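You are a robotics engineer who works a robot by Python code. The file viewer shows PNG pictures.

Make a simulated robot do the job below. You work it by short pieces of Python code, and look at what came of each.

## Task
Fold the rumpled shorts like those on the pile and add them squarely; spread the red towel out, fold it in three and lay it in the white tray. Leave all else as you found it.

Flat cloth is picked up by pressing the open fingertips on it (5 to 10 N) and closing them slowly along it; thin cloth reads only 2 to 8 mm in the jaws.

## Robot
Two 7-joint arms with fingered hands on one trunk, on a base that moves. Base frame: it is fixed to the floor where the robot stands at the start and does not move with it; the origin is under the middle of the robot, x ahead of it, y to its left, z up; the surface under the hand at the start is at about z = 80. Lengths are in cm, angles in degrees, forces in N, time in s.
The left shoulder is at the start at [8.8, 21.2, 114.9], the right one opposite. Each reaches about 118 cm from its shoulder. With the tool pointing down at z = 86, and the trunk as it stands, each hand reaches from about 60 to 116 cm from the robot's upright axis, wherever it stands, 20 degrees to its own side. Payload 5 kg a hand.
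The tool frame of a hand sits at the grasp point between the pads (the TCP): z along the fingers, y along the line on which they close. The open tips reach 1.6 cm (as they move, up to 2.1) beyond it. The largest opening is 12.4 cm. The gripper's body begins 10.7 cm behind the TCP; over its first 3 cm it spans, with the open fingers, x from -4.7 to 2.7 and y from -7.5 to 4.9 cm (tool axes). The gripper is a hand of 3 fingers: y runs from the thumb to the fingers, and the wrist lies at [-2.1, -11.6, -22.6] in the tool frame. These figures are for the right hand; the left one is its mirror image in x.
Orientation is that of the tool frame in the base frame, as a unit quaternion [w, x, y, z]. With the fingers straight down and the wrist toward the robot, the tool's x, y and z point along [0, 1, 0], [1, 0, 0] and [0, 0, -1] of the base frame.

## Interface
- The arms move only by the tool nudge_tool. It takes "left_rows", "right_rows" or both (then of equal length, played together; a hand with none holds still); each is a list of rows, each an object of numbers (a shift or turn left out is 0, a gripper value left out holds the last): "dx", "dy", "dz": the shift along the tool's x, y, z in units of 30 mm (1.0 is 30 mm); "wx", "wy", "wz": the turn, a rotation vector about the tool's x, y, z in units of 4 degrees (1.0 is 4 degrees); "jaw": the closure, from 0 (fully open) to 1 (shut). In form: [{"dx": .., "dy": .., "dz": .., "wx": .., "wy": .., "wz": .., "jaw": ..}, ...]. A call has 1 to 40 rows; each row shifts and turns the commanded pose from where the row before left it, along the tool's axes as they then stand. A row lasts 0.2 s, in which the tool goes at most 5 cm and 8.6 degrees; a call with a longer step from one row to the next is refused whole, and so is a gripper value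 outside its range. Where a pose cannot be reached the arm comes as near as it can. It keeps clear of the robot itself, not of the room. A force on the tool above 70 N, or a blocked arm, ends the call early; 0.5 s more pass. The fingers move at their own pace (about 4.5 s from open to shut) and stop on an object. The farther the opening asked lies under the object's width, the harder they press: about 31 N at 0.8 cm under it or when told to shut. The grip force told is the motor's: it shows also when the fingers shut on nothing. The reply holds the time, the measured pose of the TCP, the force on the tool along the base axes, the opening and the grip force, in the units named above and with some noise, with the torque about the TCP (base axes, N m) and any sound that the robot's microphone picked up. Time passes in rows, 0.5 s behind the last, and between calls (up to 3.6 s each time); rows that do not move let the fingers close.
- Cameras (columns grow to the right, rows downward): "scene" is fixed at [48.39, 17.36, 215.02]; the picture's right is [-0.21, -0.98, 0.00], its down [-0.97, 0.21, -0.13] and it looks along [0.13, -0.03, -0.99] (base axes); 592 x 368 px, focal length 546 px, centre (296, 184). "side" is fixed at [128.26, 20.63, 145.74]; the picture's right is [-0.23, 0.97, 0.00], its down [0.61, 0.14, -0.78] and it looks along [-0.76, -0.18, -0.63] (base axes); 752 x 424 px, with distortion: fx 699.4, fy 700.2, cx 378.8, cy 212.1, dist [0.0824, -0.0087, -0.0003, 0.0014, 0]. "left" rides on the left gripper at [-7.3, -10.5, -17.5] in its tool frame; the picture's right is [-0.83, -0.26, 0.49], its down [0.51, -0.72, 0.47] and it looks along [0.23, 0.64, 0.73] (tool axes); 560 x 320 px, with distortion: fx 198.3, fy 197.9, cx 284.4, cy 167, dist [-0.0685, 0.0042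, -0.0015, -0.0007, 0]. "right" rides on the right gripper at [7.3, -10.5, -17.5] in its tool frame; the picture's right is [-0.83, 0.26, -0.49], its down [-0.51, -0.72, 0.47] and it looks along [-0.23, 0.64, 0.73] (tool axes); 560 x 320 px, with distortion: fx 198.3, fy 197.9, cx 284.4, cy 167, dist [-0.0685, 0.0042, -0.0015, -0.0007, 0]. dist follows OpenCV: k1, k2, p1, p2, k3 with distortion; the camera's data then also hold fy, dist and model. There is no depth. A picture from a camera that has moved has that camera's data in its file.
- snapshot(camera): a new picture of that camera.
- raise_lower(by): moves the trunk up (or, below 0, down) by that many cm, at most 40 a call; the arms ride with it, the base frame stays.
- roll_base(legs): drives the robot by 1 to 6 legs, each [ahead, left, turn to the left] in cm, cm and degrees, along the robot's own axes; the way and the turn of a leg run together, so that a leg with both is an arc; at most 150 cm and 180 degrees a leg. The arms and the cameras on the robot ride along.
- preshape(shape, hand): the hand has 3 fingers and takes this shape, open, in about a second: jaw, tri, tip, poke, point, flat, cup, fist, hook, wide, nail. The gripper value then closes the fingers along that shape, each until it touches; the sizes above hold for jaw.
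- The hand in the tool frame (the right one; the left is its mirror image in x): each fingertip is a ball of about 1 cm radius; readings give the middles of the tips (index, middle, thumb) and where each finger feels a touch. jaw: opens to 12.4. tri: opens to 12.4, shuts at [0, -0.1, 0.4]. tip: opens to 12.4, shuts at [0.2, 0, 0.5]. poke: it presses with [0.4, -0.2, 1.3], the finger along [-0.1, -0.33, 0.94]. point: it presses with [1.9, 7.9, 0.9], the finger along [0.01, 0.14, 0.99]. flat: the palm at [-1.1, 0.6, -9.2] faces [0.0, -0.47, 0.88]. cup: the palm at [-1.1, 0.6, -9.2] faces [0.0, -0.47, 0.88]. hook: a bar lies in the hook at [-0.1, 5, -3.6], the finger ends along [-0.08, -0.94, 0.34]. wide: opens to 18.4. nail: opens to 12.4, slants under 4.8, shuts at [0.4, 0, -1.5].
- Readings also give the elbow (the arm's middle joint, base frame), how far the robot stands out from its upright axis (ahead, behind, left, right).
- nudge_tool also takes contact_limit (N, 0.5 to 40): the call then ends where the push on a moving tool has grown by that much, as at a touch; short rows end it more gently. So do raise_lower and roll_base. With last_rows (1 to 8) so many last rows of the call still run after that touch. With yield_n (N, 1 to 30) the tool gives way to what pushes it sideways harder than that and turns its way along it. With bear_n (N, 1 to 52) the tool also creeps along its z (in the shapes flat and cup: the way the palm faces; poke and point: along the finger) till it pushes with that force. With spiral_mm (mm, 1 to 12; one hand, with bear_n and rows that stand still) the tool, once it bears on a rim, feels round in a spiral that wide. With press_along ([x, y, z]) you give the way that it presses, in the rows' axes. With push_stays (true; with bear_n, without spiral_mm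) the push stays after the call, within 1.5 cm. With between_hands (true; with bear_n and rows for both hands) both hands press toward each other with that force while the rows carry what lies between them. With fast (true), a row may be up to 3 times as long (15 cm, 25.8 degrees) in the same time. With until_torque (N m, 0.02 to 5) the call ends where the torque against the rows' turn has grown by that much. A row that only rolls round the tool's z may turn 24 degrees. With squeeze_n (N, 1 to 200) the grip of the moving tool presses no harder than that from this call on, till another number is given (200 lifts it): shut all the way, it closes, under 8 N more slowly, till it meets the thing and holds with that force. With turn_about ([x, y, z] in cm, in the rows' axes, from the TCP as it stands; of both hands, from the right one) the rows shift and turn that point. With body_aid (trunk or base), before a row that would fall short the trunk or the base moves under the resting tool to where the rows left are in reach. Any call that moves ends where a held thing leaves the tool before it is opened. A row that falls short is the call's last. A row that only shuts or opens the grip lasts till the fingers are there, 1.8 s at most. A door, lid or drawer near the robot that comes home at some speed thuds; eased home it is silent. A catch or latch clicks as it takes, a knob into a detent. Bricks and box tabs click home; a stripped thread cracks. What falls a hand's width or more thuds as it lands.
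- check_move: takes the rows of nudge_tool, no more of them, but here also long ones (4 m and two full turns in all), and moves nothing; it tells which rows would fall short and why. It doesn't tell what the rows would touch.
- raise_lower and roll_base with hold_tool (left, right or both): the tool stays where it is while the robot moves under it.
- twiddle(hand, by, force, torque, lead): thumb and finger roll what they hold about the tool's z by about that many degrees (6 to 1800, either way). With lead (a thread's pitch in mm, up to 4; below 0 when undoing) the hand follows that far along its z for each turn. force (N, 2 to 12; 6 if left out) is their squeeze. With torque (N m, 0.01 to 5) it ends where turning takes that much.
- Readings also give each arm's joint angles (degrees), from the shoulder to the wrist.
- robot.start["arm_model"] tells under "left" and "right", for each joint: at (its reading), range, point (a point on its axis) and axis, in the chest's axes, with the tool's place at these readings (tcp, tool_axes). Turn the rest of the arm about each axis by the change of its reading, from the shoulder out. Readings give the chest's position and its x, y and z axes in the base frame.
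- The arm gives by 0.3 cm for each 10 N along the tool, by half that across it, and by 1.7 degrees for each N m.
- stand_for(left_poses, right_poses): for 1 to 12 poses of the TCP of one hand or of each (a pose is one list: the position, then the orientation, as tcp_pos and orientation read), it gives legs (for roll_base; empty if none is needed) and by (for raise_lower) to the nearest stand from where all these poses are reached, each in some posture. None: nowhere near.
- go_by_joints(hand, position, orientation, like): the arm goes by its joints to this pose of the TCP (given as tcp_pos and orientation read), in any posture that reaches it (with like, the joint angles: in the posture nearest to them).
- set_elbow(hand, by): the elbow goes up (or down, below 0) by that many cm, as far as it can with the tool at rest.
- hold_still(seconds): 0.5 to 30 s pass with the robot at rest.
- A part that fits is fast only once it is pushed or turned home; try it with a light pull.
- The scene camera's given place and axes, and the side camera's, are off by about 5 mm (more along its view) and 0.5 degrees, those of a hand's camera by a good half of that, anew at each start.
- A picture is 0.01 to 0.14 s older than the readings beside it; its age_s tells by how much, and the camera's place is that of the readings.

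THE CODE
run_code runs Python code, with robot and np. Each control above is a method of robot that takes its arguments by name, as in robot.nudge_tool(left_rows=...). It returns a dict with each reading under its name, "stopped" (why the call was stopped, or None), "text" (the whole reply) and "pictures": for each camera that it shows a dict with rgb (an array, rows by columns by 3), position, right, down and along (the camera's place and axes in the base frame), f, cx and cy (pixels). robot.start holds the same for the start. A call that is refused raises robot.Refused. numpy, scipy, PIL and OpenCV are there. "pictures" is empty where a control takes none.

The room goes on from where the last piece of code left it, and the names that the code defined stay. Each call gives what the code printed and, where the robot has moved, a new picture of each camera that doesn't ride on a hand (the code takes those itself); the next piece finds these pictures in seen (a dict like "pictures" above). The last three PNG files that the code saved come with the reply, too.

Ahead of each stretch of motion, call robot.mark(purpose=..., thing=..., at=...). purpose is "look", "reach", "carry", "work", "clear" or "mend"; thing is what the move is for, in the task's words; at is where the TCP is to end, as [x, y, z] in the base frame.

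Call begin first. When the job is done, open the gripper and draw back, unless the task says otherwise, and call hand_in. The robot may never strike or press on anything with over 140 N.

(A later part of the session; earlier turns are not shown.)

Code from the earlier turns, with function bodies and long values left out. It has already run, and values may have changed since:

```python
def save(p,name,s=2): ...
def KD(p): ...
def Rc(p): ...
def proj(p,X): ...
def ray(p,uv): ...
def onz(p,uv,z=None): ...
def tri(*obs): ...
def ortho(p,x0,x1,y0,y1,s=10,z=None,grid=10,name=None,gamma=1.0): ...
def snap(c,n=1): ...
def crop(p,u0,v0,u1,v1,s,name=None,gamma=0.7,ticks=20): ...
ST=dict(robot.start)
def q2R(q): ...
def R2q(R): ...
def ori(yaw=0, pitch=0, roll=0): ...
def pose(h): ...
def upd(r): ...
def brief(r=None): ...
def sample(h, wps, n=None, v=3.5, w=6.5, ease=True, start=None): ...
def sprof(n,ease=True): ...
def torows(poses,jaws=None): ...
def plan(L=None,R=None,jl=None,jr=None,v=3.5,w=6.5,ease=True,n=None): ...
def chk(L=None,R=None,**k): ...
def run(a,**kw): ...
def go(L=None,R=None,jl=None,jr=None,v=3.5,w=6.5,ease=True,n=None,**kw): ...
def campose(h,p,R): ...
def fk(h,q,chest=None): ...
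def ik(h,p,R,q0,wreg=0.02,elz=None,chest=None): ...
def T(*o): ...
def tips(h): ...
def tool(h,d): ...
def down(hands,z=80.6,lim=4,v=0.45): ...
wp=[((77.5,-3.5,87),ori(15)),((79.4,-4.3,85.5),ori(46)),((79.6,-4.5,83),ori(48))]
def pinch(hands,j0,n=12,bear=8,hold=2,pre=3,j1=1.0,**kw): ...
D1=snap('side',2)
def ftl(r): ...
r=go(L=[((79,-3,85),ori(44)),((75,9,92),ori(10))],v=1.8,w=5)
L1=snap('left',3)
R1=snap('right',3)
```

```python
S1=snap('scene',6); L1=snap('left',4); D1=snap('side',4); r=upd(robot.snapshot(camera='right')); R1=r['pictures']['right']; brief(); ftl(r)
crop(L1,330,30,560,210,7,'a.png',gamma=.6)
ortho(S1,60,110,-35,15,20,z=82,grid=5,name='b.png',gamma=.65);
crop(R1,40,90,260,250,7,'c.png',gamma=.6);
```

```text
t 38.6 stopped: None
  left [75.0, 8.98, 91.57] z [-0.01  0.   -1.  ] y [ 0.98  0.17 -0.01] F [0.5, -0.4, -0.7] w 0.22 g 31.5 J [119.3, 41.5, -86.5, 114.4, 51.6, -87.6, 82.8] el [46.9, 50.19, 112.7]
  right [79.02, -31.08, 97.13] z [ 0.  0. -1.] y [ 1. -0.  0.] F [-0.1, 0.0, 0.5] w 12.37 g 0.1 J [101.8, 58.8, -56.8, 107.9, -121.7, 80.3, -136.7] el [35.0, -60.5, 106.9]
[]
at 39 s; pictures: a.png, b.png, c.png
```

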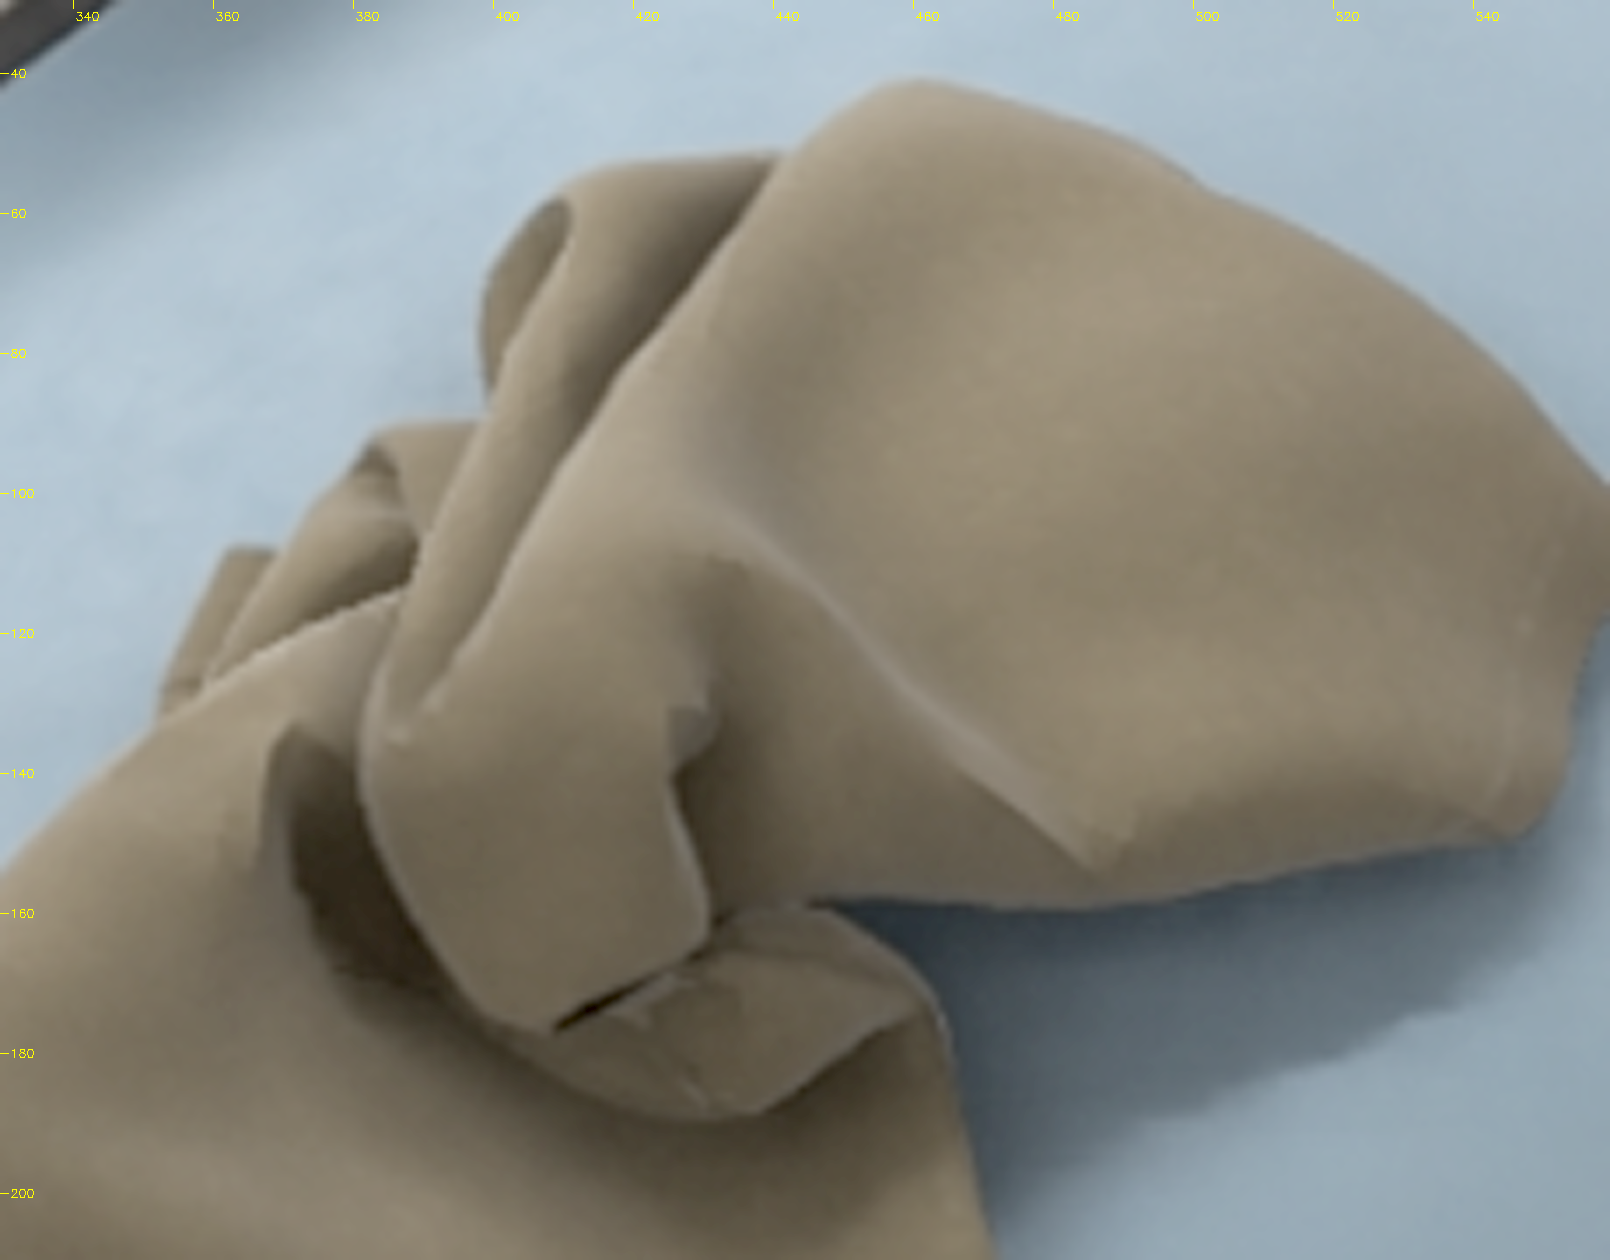

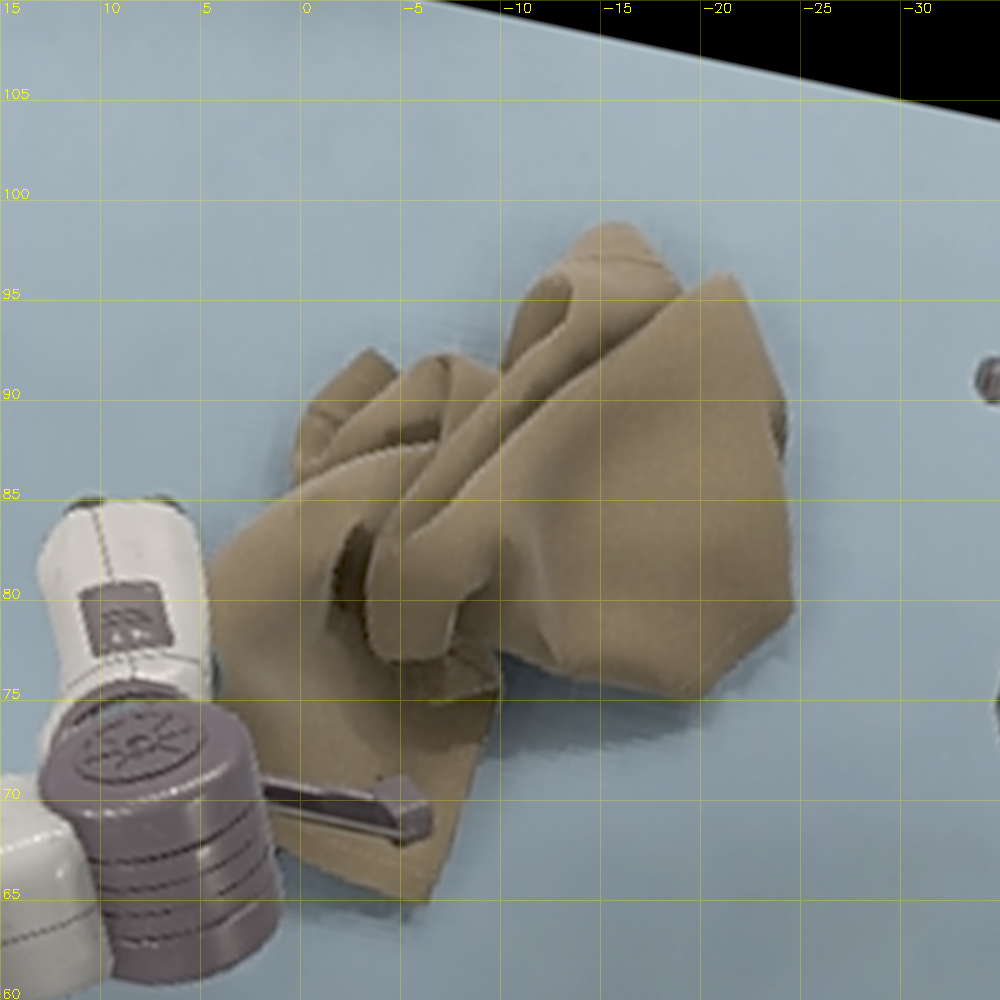

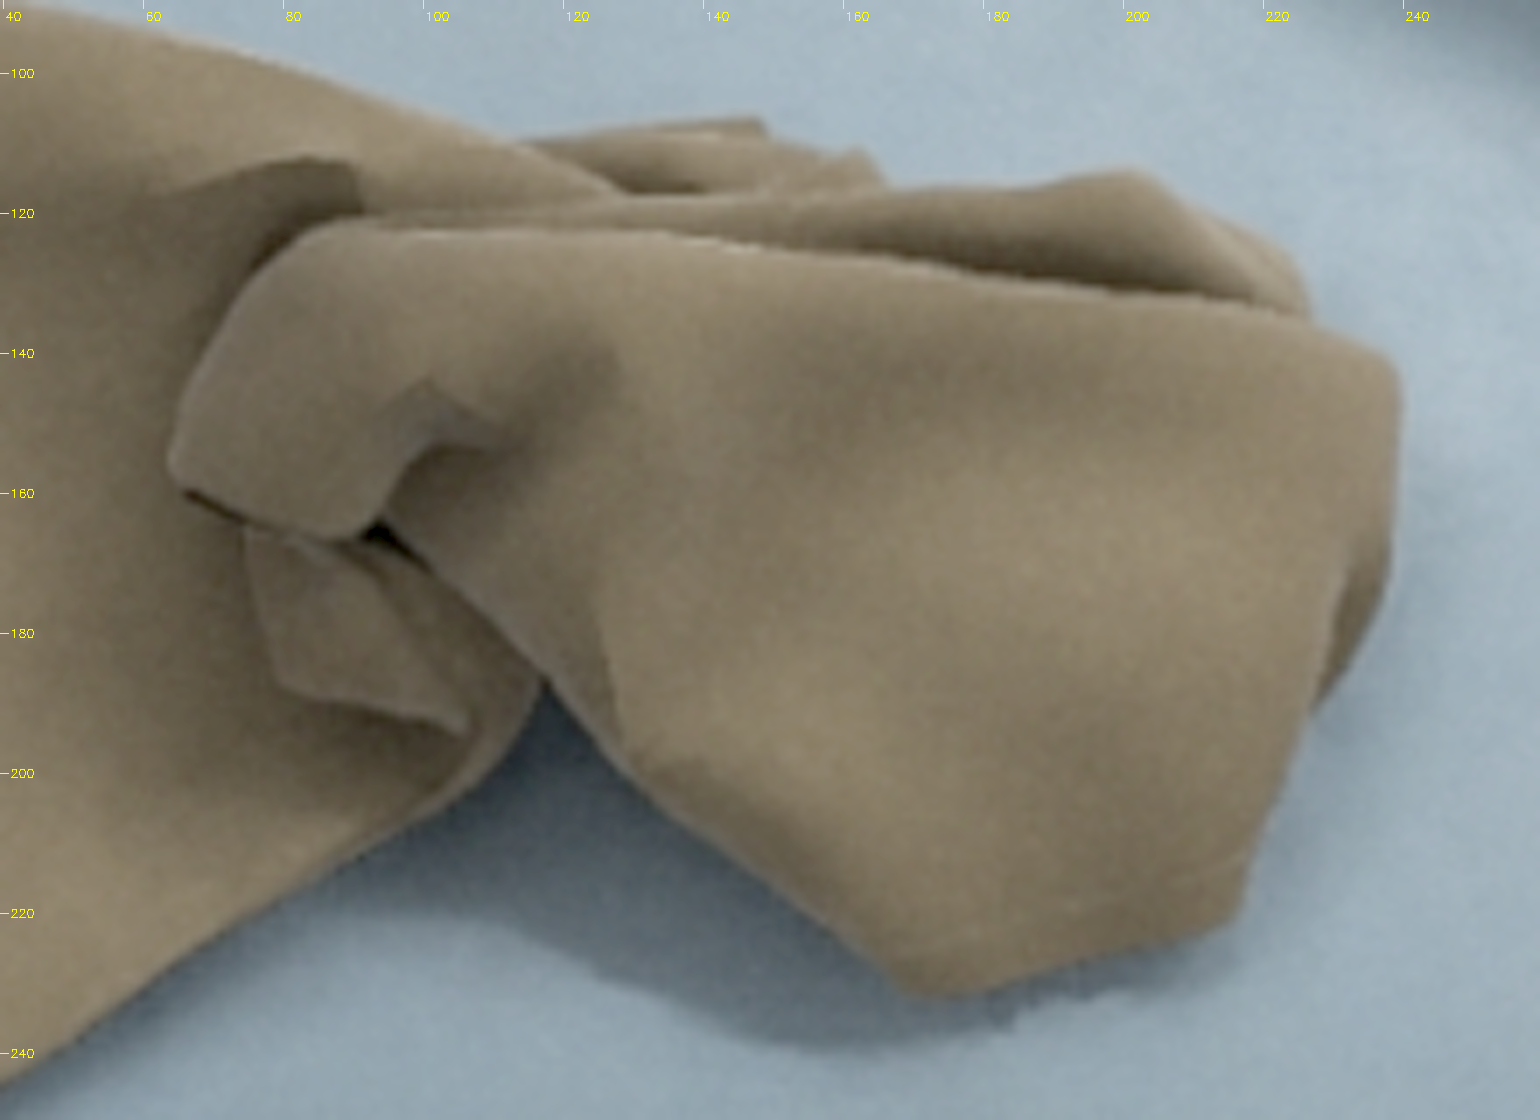

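```python
print(T((R1,(170,232)),(L1,(546,149))), onz(R1,(170,232),80.5), onz(R1,(216,221),80.5))
chk(R=[((81.5,-24,92),ori(8)),((82,-22.8,83),ori(12))]);
for h,p,R in [('left',(62,10,126),ori(-10,45)),('right',(62,-32,126),ori(0,45)),('left',(100,12,83),ori(-10,0)),('right',(100,-30,83),ori(0,0))]:
    print(h,ik(h,np.array(p,float),R,ST[h+'_joint angles']))
```

```text
(array([ 75.8, -20.9,  79.6]), array([0.17, 0.17])) [ 75.41560412 -21.04350274  80.5       ] [ 80.04697759 -26.34843837  80.5       ]
every row is in reach
right fingertips at the last pose, as now bent (base frame): [[88.7, -20.4, 82.6], [89.4, -22.8, 82.5], [74.9, -24.3, 82.8]]
left (array([137.,  57., -70., 144.,  40., -84.,  77.]), 0.0, 0.0, array([ 37.,  59., 123.]))
right (array([ 110.,   84.,  -43.,  142., -133.,   68., -117.]), 0.01, 0.0, array([ 16., -69., 116.]))
left (array([113.,  28., -84.,  67.,  62., -56.,  35.]), 0.01, 0.1, array([ 52.,  41., 108.]))
right (array([ 102.,   37.,  -63.,   66., -127.,   63., -152.]), 0.01, 0.0, array([ 47., -47., 102.]))
at 39 s; pictures: scene, side
```

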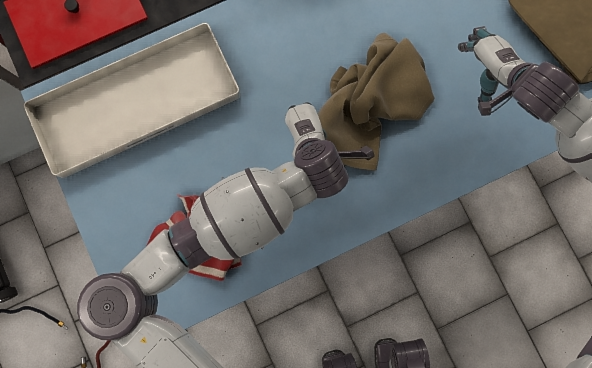

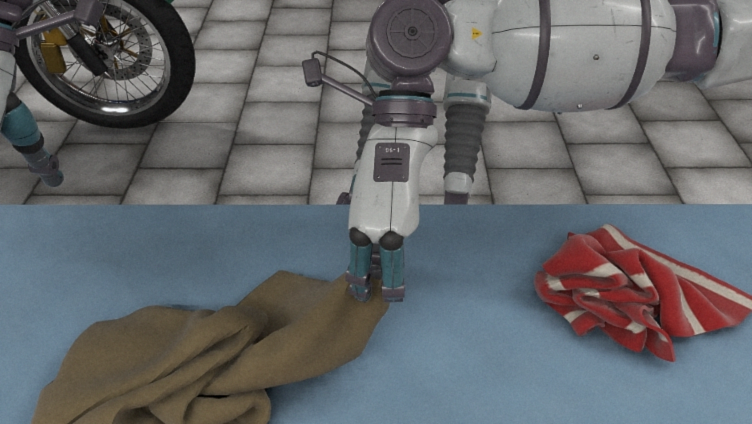

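```python
robot.mark(purpose='reach',thing='rumpled shorts, hem of the other leg',at=[82.7,-22.6,82])
go(R=[((82,-24,91),ori(9)),((82.7,-22.6,84),ori(12))],jr=0.55,n=13)
down(['right'])
r=pinch(['right'],0.55,n=12,pre=2)
L1=snap('left',1); R1=snap('right',1); save(L1,'a.png',3); save(R1,'b.png',3)
```

```text
t 42.3 stopped: None
  left [75.0, 8.99, 91.59] z [-0.01  0.   -1.  ] y [ 0.98  0.18 -0.01] F [0.4, -0.4, -0.6] w 0.05 g 30.7 J [119.3, 41.4, -86.5, 114.3, 51.6, -87.7, 82.9] el [46.89, 50.07, 112.69]
  right [82.67, -22.57, 84.06] z [ 0. -0. -1.] y [0.98 0.21 0.  ] F [-0.1, 0.0, 1.1] w 5.53 g 0.2 J [94.8, 50.2, -61.9, 101.5, -127.6, 68.1, -143.9] el [38.7, -55.89, 100.8]
t 44.0 stopped: stopped in row 5 (right hand): the force on the tool changed by as much as was asked; the commanded pose now lies on the row's line, as far along as the tool got
  left [75.0, 9.01, 91.58] z [-0.01  0.   -1.  ] y [ 0.98  0.18 -0.01] F [0.8, -0.4, -0.5] w 0.05 g 31.4 J [119.3, 41.4, -86.5, 114.3, 51.6, -87.7, 82.9] el [46.89, 50.07, 112.69]
  right [82.73, -22.52, 83.12] z [ 0. -0. -1.] y [0.98 0.21 0.  ] F [0.0, -0.1, 1.6] w 5.6 g 0.0 J [94.1, 50.1, -62.2, 101.3, -128.3, 67.3, -143.8] el [38.59, -55.89, 100.39]
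t 49.5 stopped: None
  left [74.96, 9.0, 91.62] z [-0.01  0.   -1.  ] y [ 0.98  0.18 -0.01] F [0.7, -0.3, -0.6] w 0.05 g 30.9 J [119.3, 41.4, -86.5, 114.3, 51.6, -87.7, 82.9] el [46.89, 50.07, 112.69]
  right [82.72, -22.57, 82.36] z [ 0.01  0.   -1.  ] y [0.98 0.21 0.01] F [1.1, -0.6, 9.0] w 1.03 g 31.1 J [93.5, 50.1, -62.2, 101.0, -128.6, 66.4, -143.6] el [38.4, -55.89, 100.12]
left_fingertips: [[-1.7, 1.3, 0.54], [1.51, 0.5, 0.24], [-0.61, -0.44, 0.21]]
right_fingertips: [[0.91, 1.32, 0.36], [-1.52, 1.18, 0.24], [0.08, -0.92, 0.15]]
at 50 s; pictures: scene, side, a.png, b.png
```

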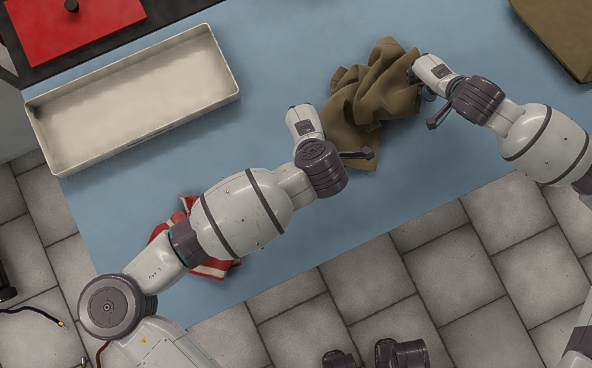

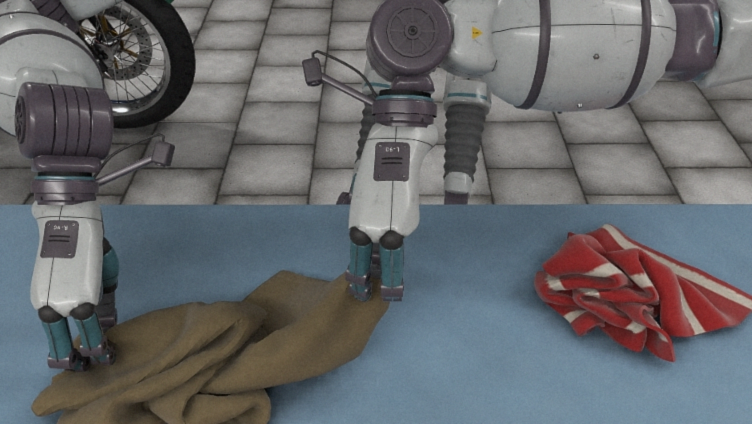

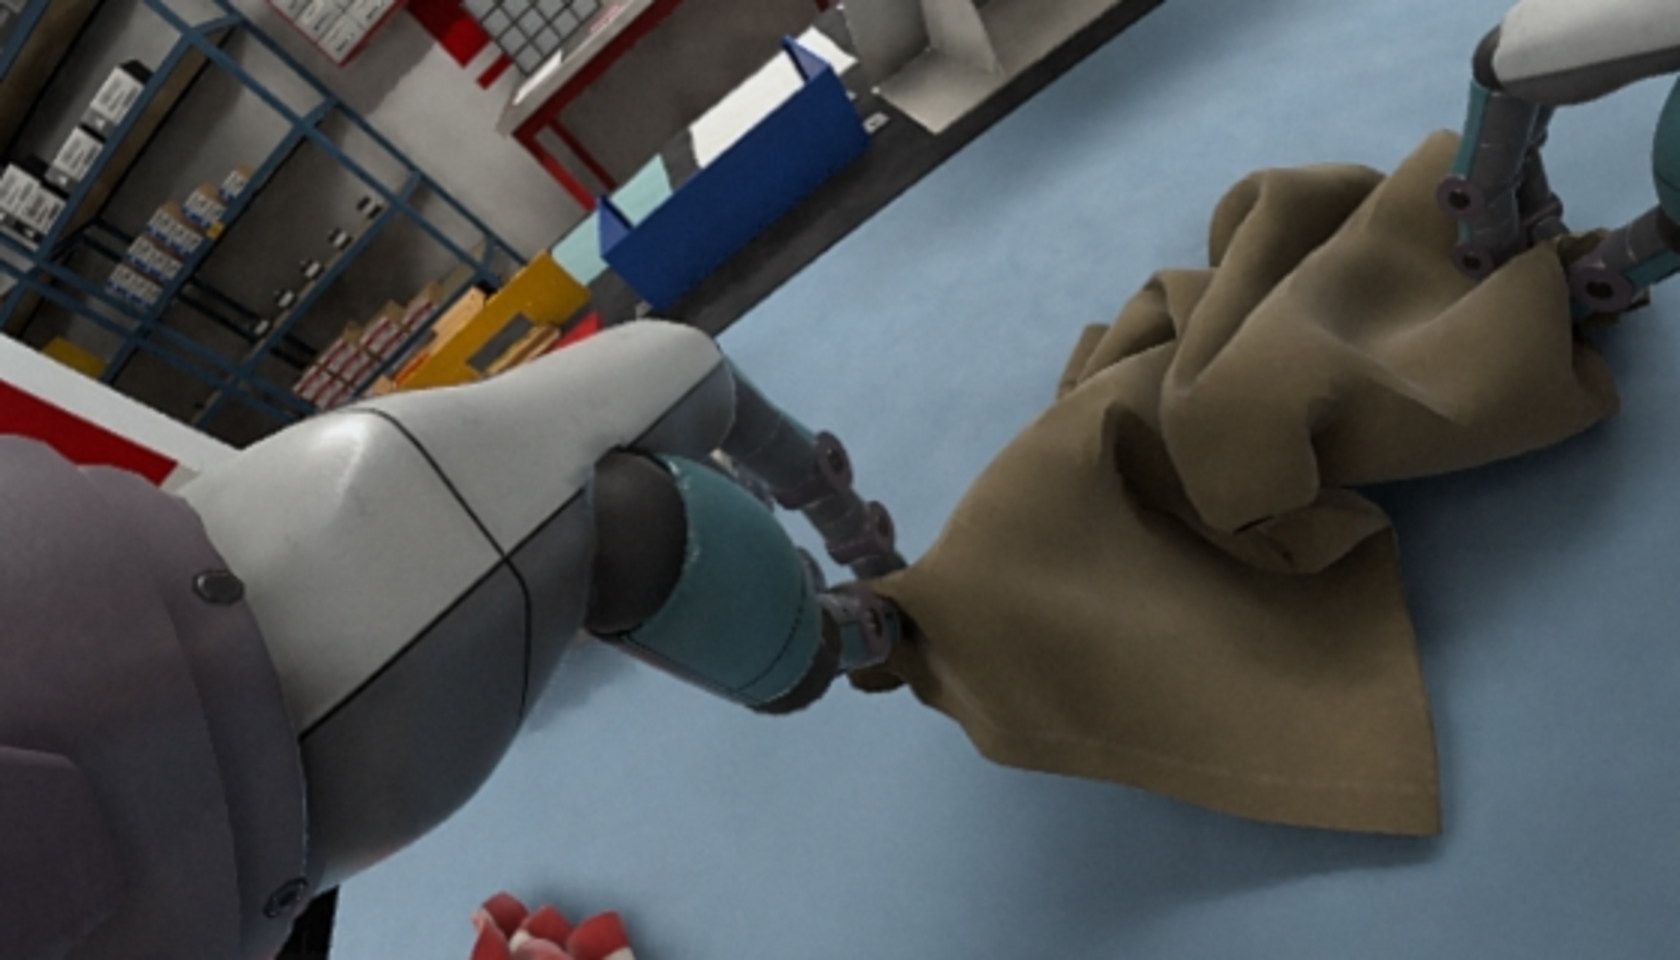

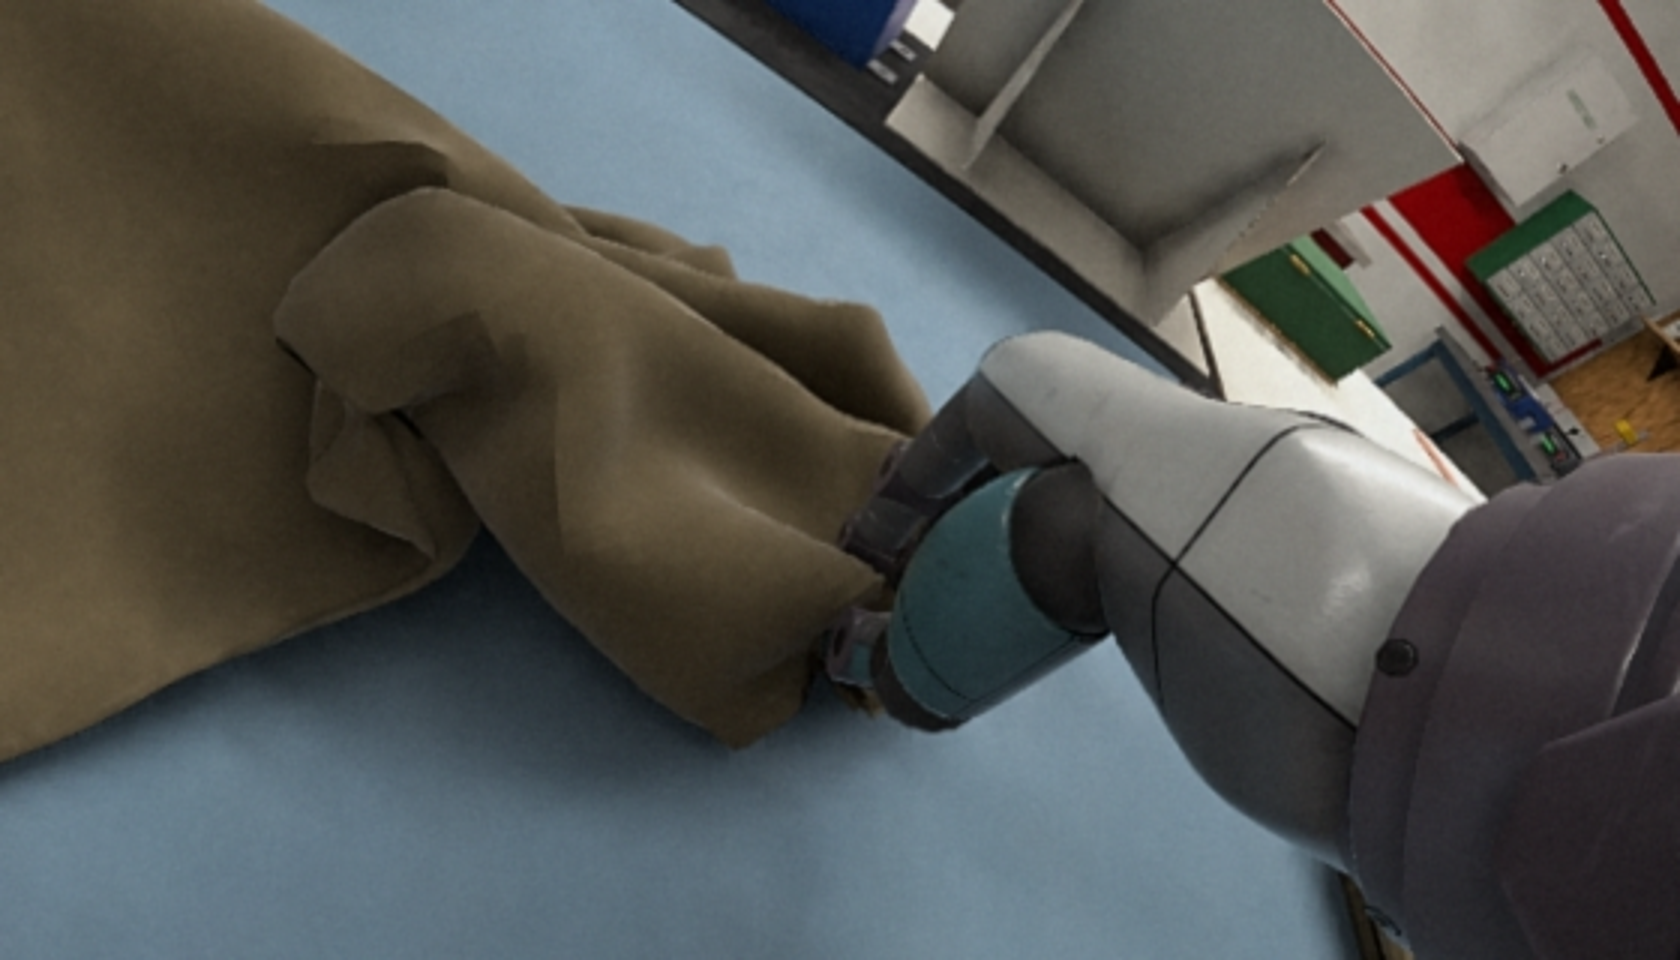

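```python
robot.mark(purpose='work',thing='rumpled shorts, lift and let them hang out',at=[70,9,128])
Lw=[((76,9,100),ori(0,5)),((70,9,128),ori(-20,30))]; Rw=[((80,-27,96),ori(10,5)),((70,-32,128),ori(5,30))]
chk(Lw,Rw,v=2.6)
r=go(Lw,Rw,v=2.6); ftl(r)
L1=snap('left',1); R1=snap('right',1); save(L1,'a.png',3); save(R1,'b.png',3)
```

```text
every row is in reach
left fingertips at the last pose, as now bent (base frame): [[70.8, 6.9, 128.1], [71.0, 10.2, 128.0], [69.6, 8.5, 127.6]]
right fingertips at the last pose, as now bent (base frame): [[71.5, -30.9, 128.0], [71.6, -33.3, 128.1], [69.6, -31.9, 127.2]]
t 54.3 stopped: None
  left [70.03, 9.0, 127.96] z [ 0.47 -0.17 -0.87] y [ 0.81 -0.3   0.5 ] F [0.1, -0.6, -0.1] w 0.04 g 31.1 J [137.5, 52.7, -68.7, 123.6, 62.0, -71.8, 55.9] el [39.0, 57.2, 124.21]
  right [70.28, -31.89, 127.68] z [ 0.49  0.04 -0.87] y [0.87 0.08 0.49] F [-0.1, 1.1, -1.9] w 0.13 g 30.7 J [114.9, 68.1, -41.5, 122.3, -117.7, 78.8, -137.7] el [29.0, -64.72, 114.89]
['left_fingertips: [[-1.7, 1.3, 0.54], [1.51, 0.5, 0.24], [-0.61, -0.44, 0.21]]', 'right_fingertips: [[1.18, 1.1, 0.47], [-1.62, 0.9, 0.43], [-0.14, -0.52, 0.04]]']
at 55 s; pictures: scene, side, a.png, b.png
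```

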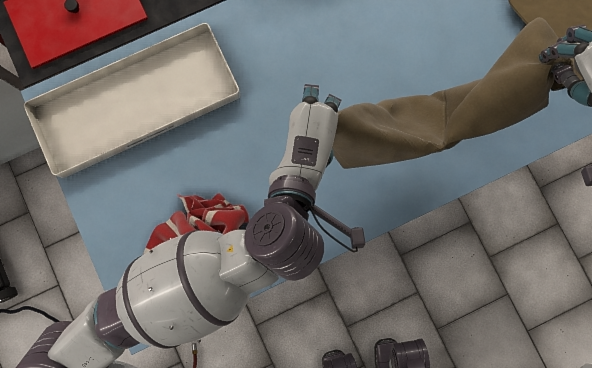

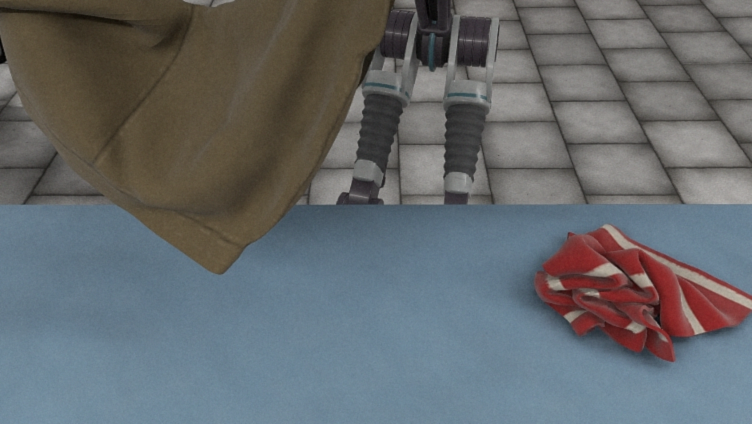

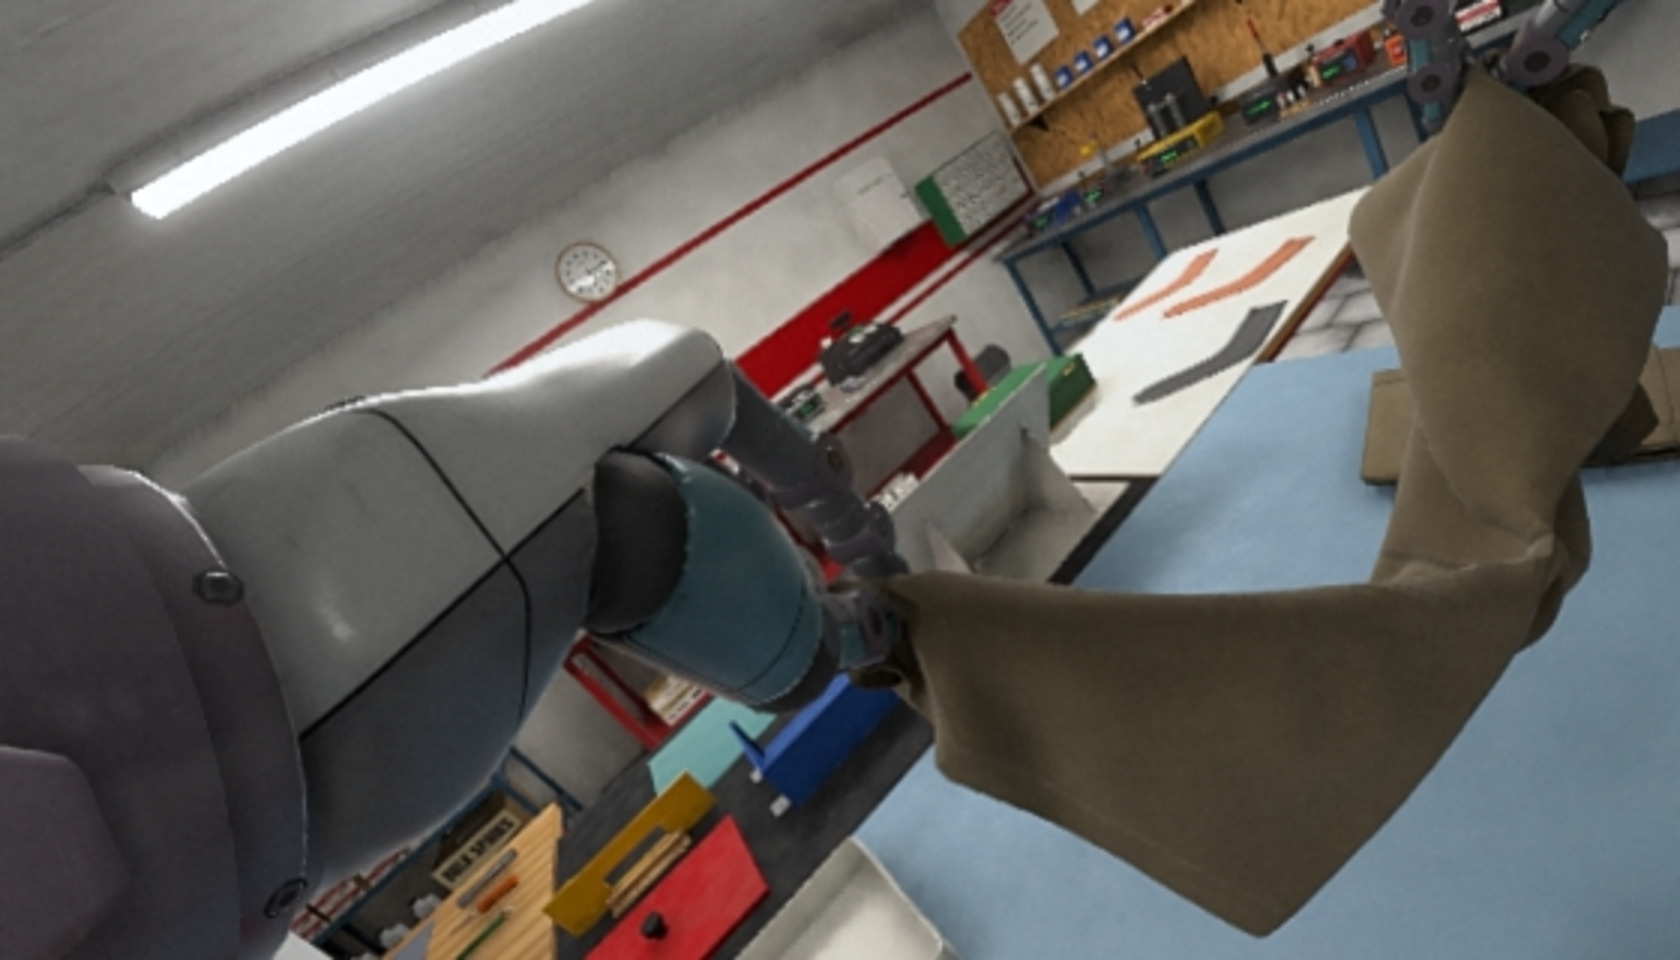

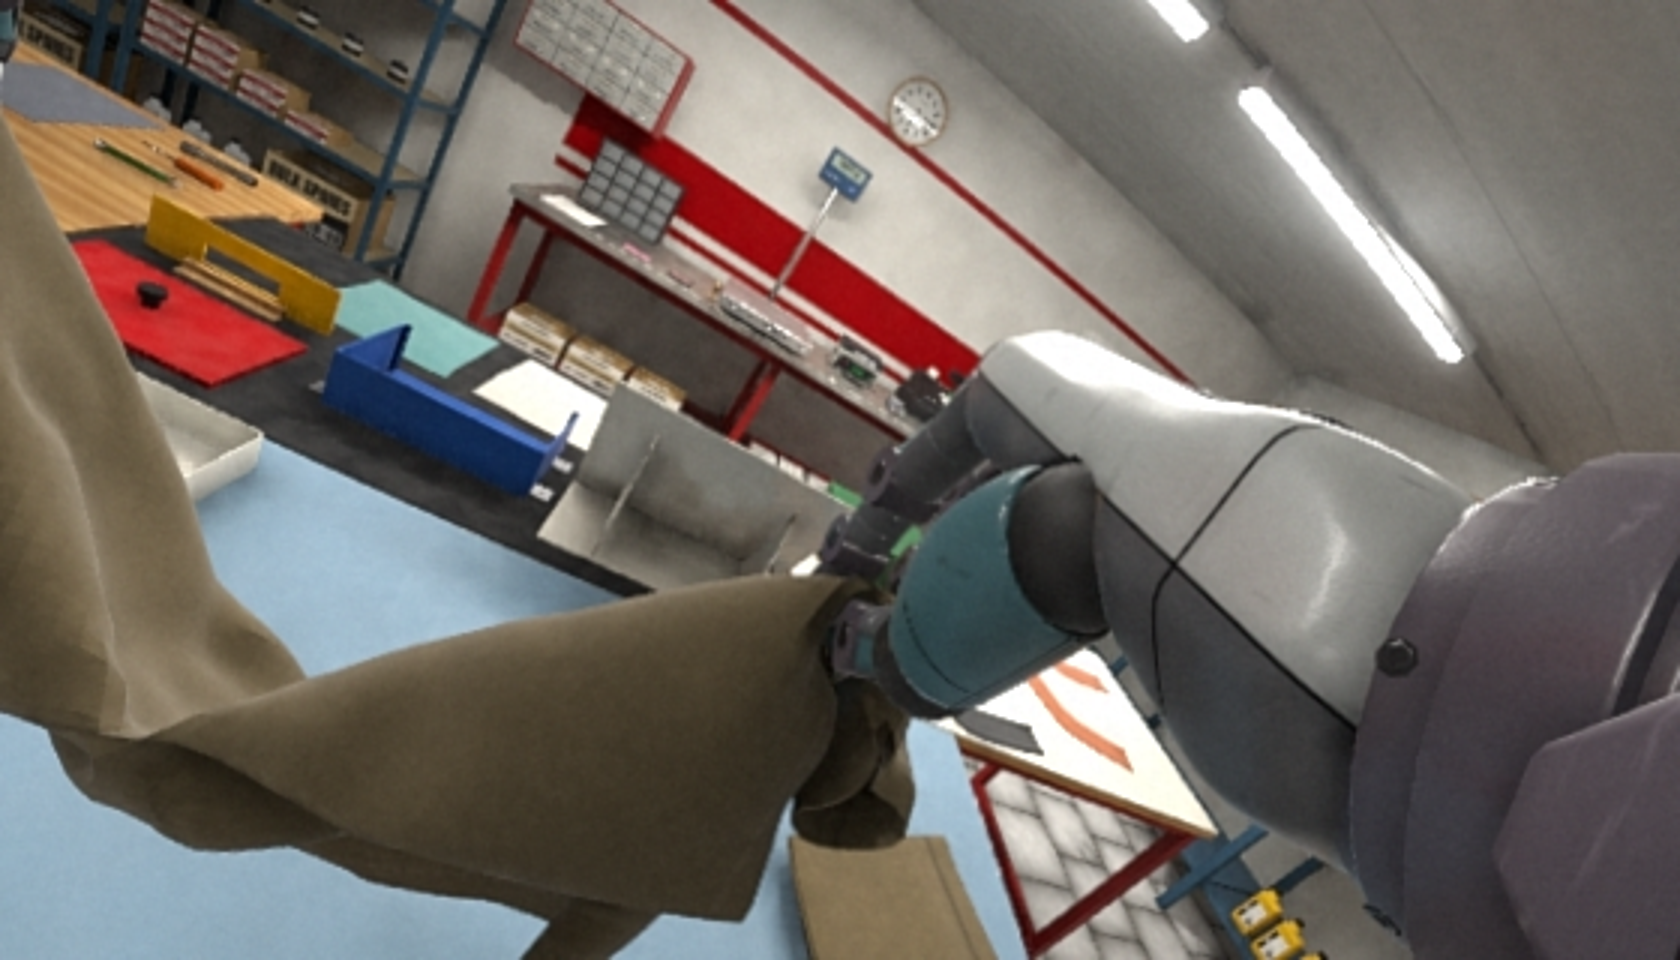

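```python
S1=snap('scene',4); L1=snap('left',4); D1=snap('side',4); R1=snap('right',4)
crop(L1,430,0,560,230,5,'a.png',gamma=.55)
crop(R1,130,170,340,320,7,'b.png',gamma=.5)
crop(D1,0,0,420,290,3,'c.png',gamma=.6);
print(T((D1,(221,274)),(S1,(400,130))))
```

```text
(array([ 72.3, -12.9,  85.8]), array([0.67, 0.67]))
at 57 s; pictures: a.png, b.png, c.png
```

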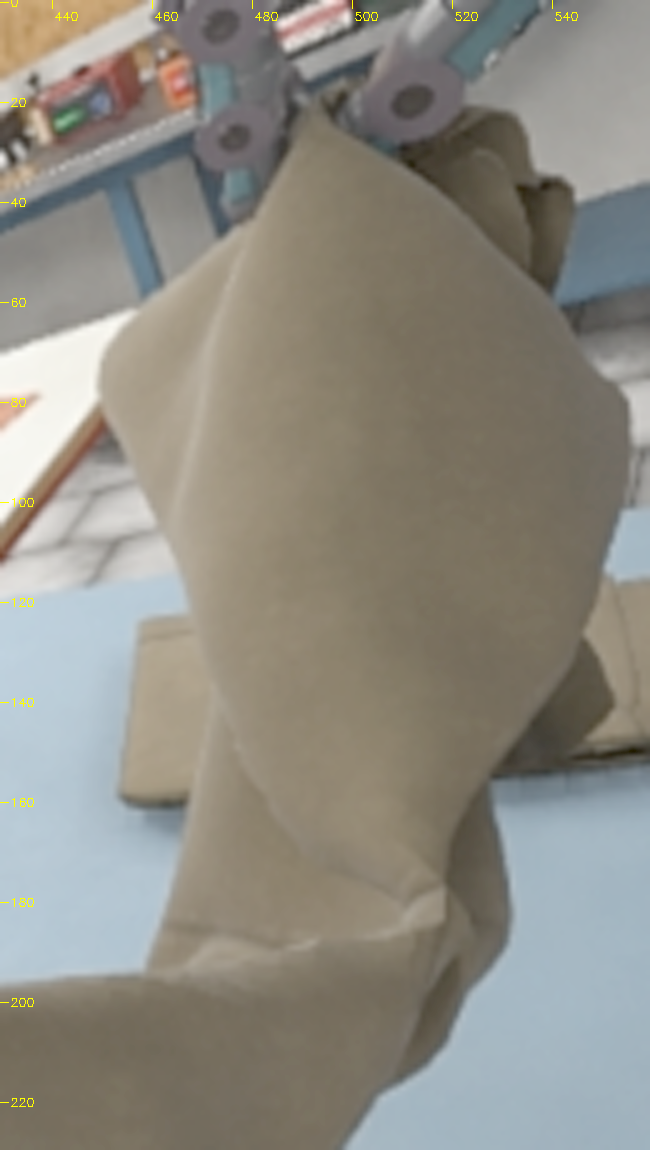

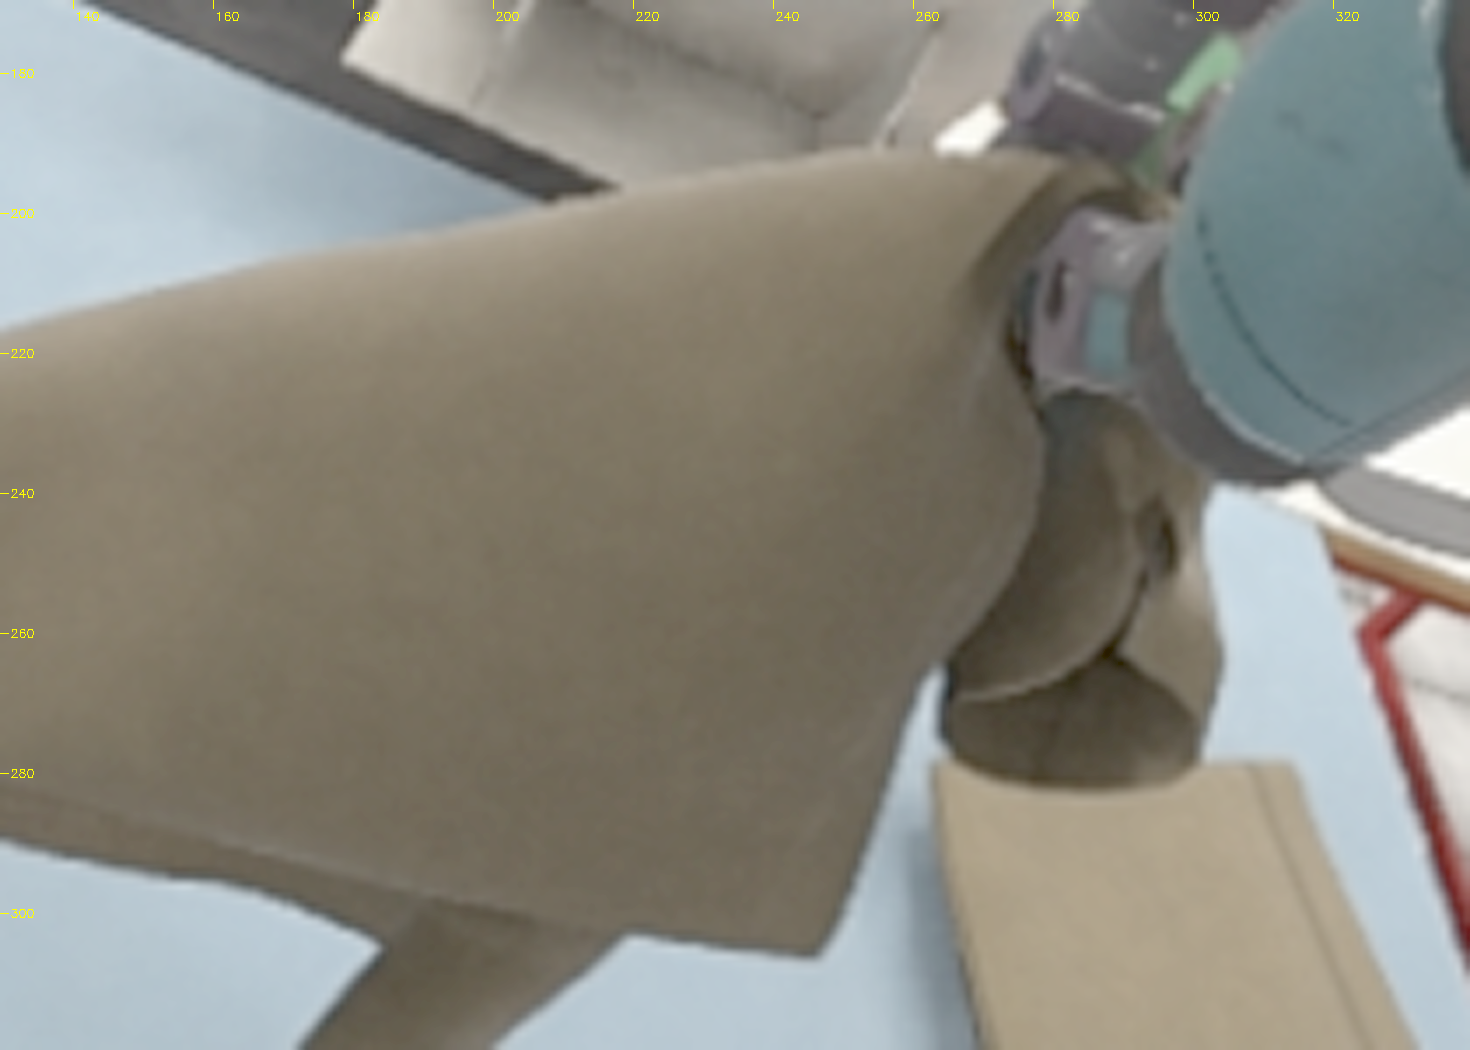

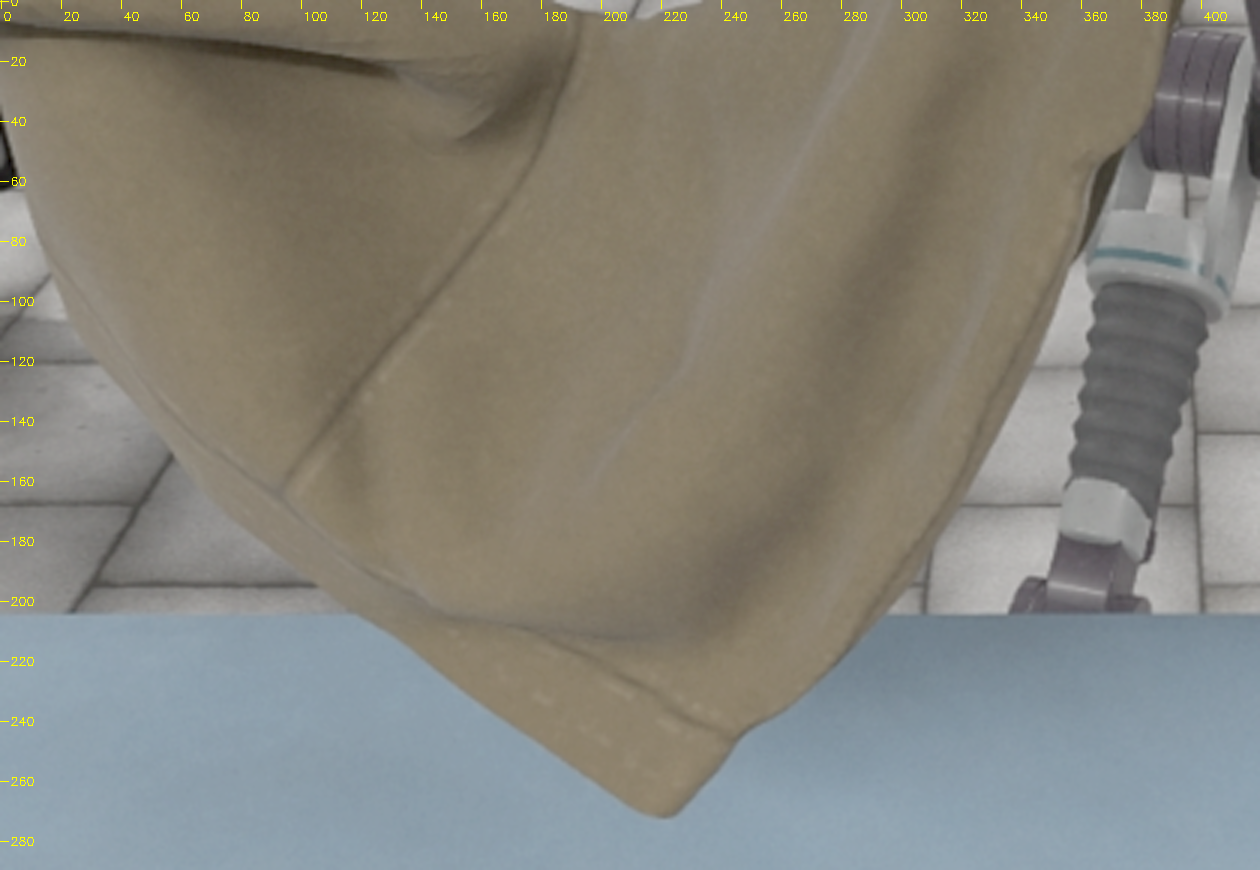

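```python
robot.mark(purpose='work',thing='rumpled shorts, lay out with the waist toward me',at=[101,12,86])
Lw=[((70,10,120),ori(-20,30)),((84,12,103),ori(-20,22)),((101,12,86),ori(-20,10))]
Rw=[((70,-32,120),ori(5,30)),((84,-34,102),ori(3,22)),((101,-35,87),ori(0,10))]
chk(Lw,Rw,v=2.4)
r=go(Lw,Rw,v=2.4); ftl(r)
L1=snap('left',1); R1=snap('right',1); save(L1,'a.png',2); save(R1,'b.png',2)
S1=snap('scene',4); ortho(S1,45,115,-55,30,13,grid=10,name='c.png',gamma=.65);
```

```text
every row is in reach
left fingertips at the last pose, as now bent (base frame): [[101.8, 9.8, 85.7], [102.1, 13.1, 85.9], [100.5, 11.4, 85.8]]
right fingertips at the last pose, as now bent (base frame): [[102.4, -33.8, 86.9], [102.2, -36.6, 87.0], [100.7, -35.1, 87.0]]
t 63.0 stopped: None
  left [101.06, 11.83, 86.03] z [ 0.16 -0.06 -0.98] y [ 0.92 -0.34  0.17] F [-0.1, -0.2, -0.3] w 0.02 g 30.7 J [114.4, 32.4, -86.0, 70.9, 63.6, -43.2, 27.4] el [50.61, 43.68, 108.91]
  right [101.22, -35.0, 87.25] z [ 0.18 -0.   -0.98] y [ 0.98 -0.    0.18] F [-0.4, -0.1, 0.2] w 0.11 g 31.0 J [100.6, 42.4, -59.7, 71.2, -131.1, 54.9, -151.6] el [44.1, -51.1, 102.3]
['left_fingertips: [[-1.7, 1.3, 0.54], [1.51, 0.5, 0.24], [-0.61, -0.44, 0.21]]', 'right_fingertips: [[1.18, 1.1, 0.47], [-1.62, 0.9, 0.43], [-0.07, -0.63, 0.1]]']
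at 63 s; pictures: scene, side, a.png, b.png, c.png
```

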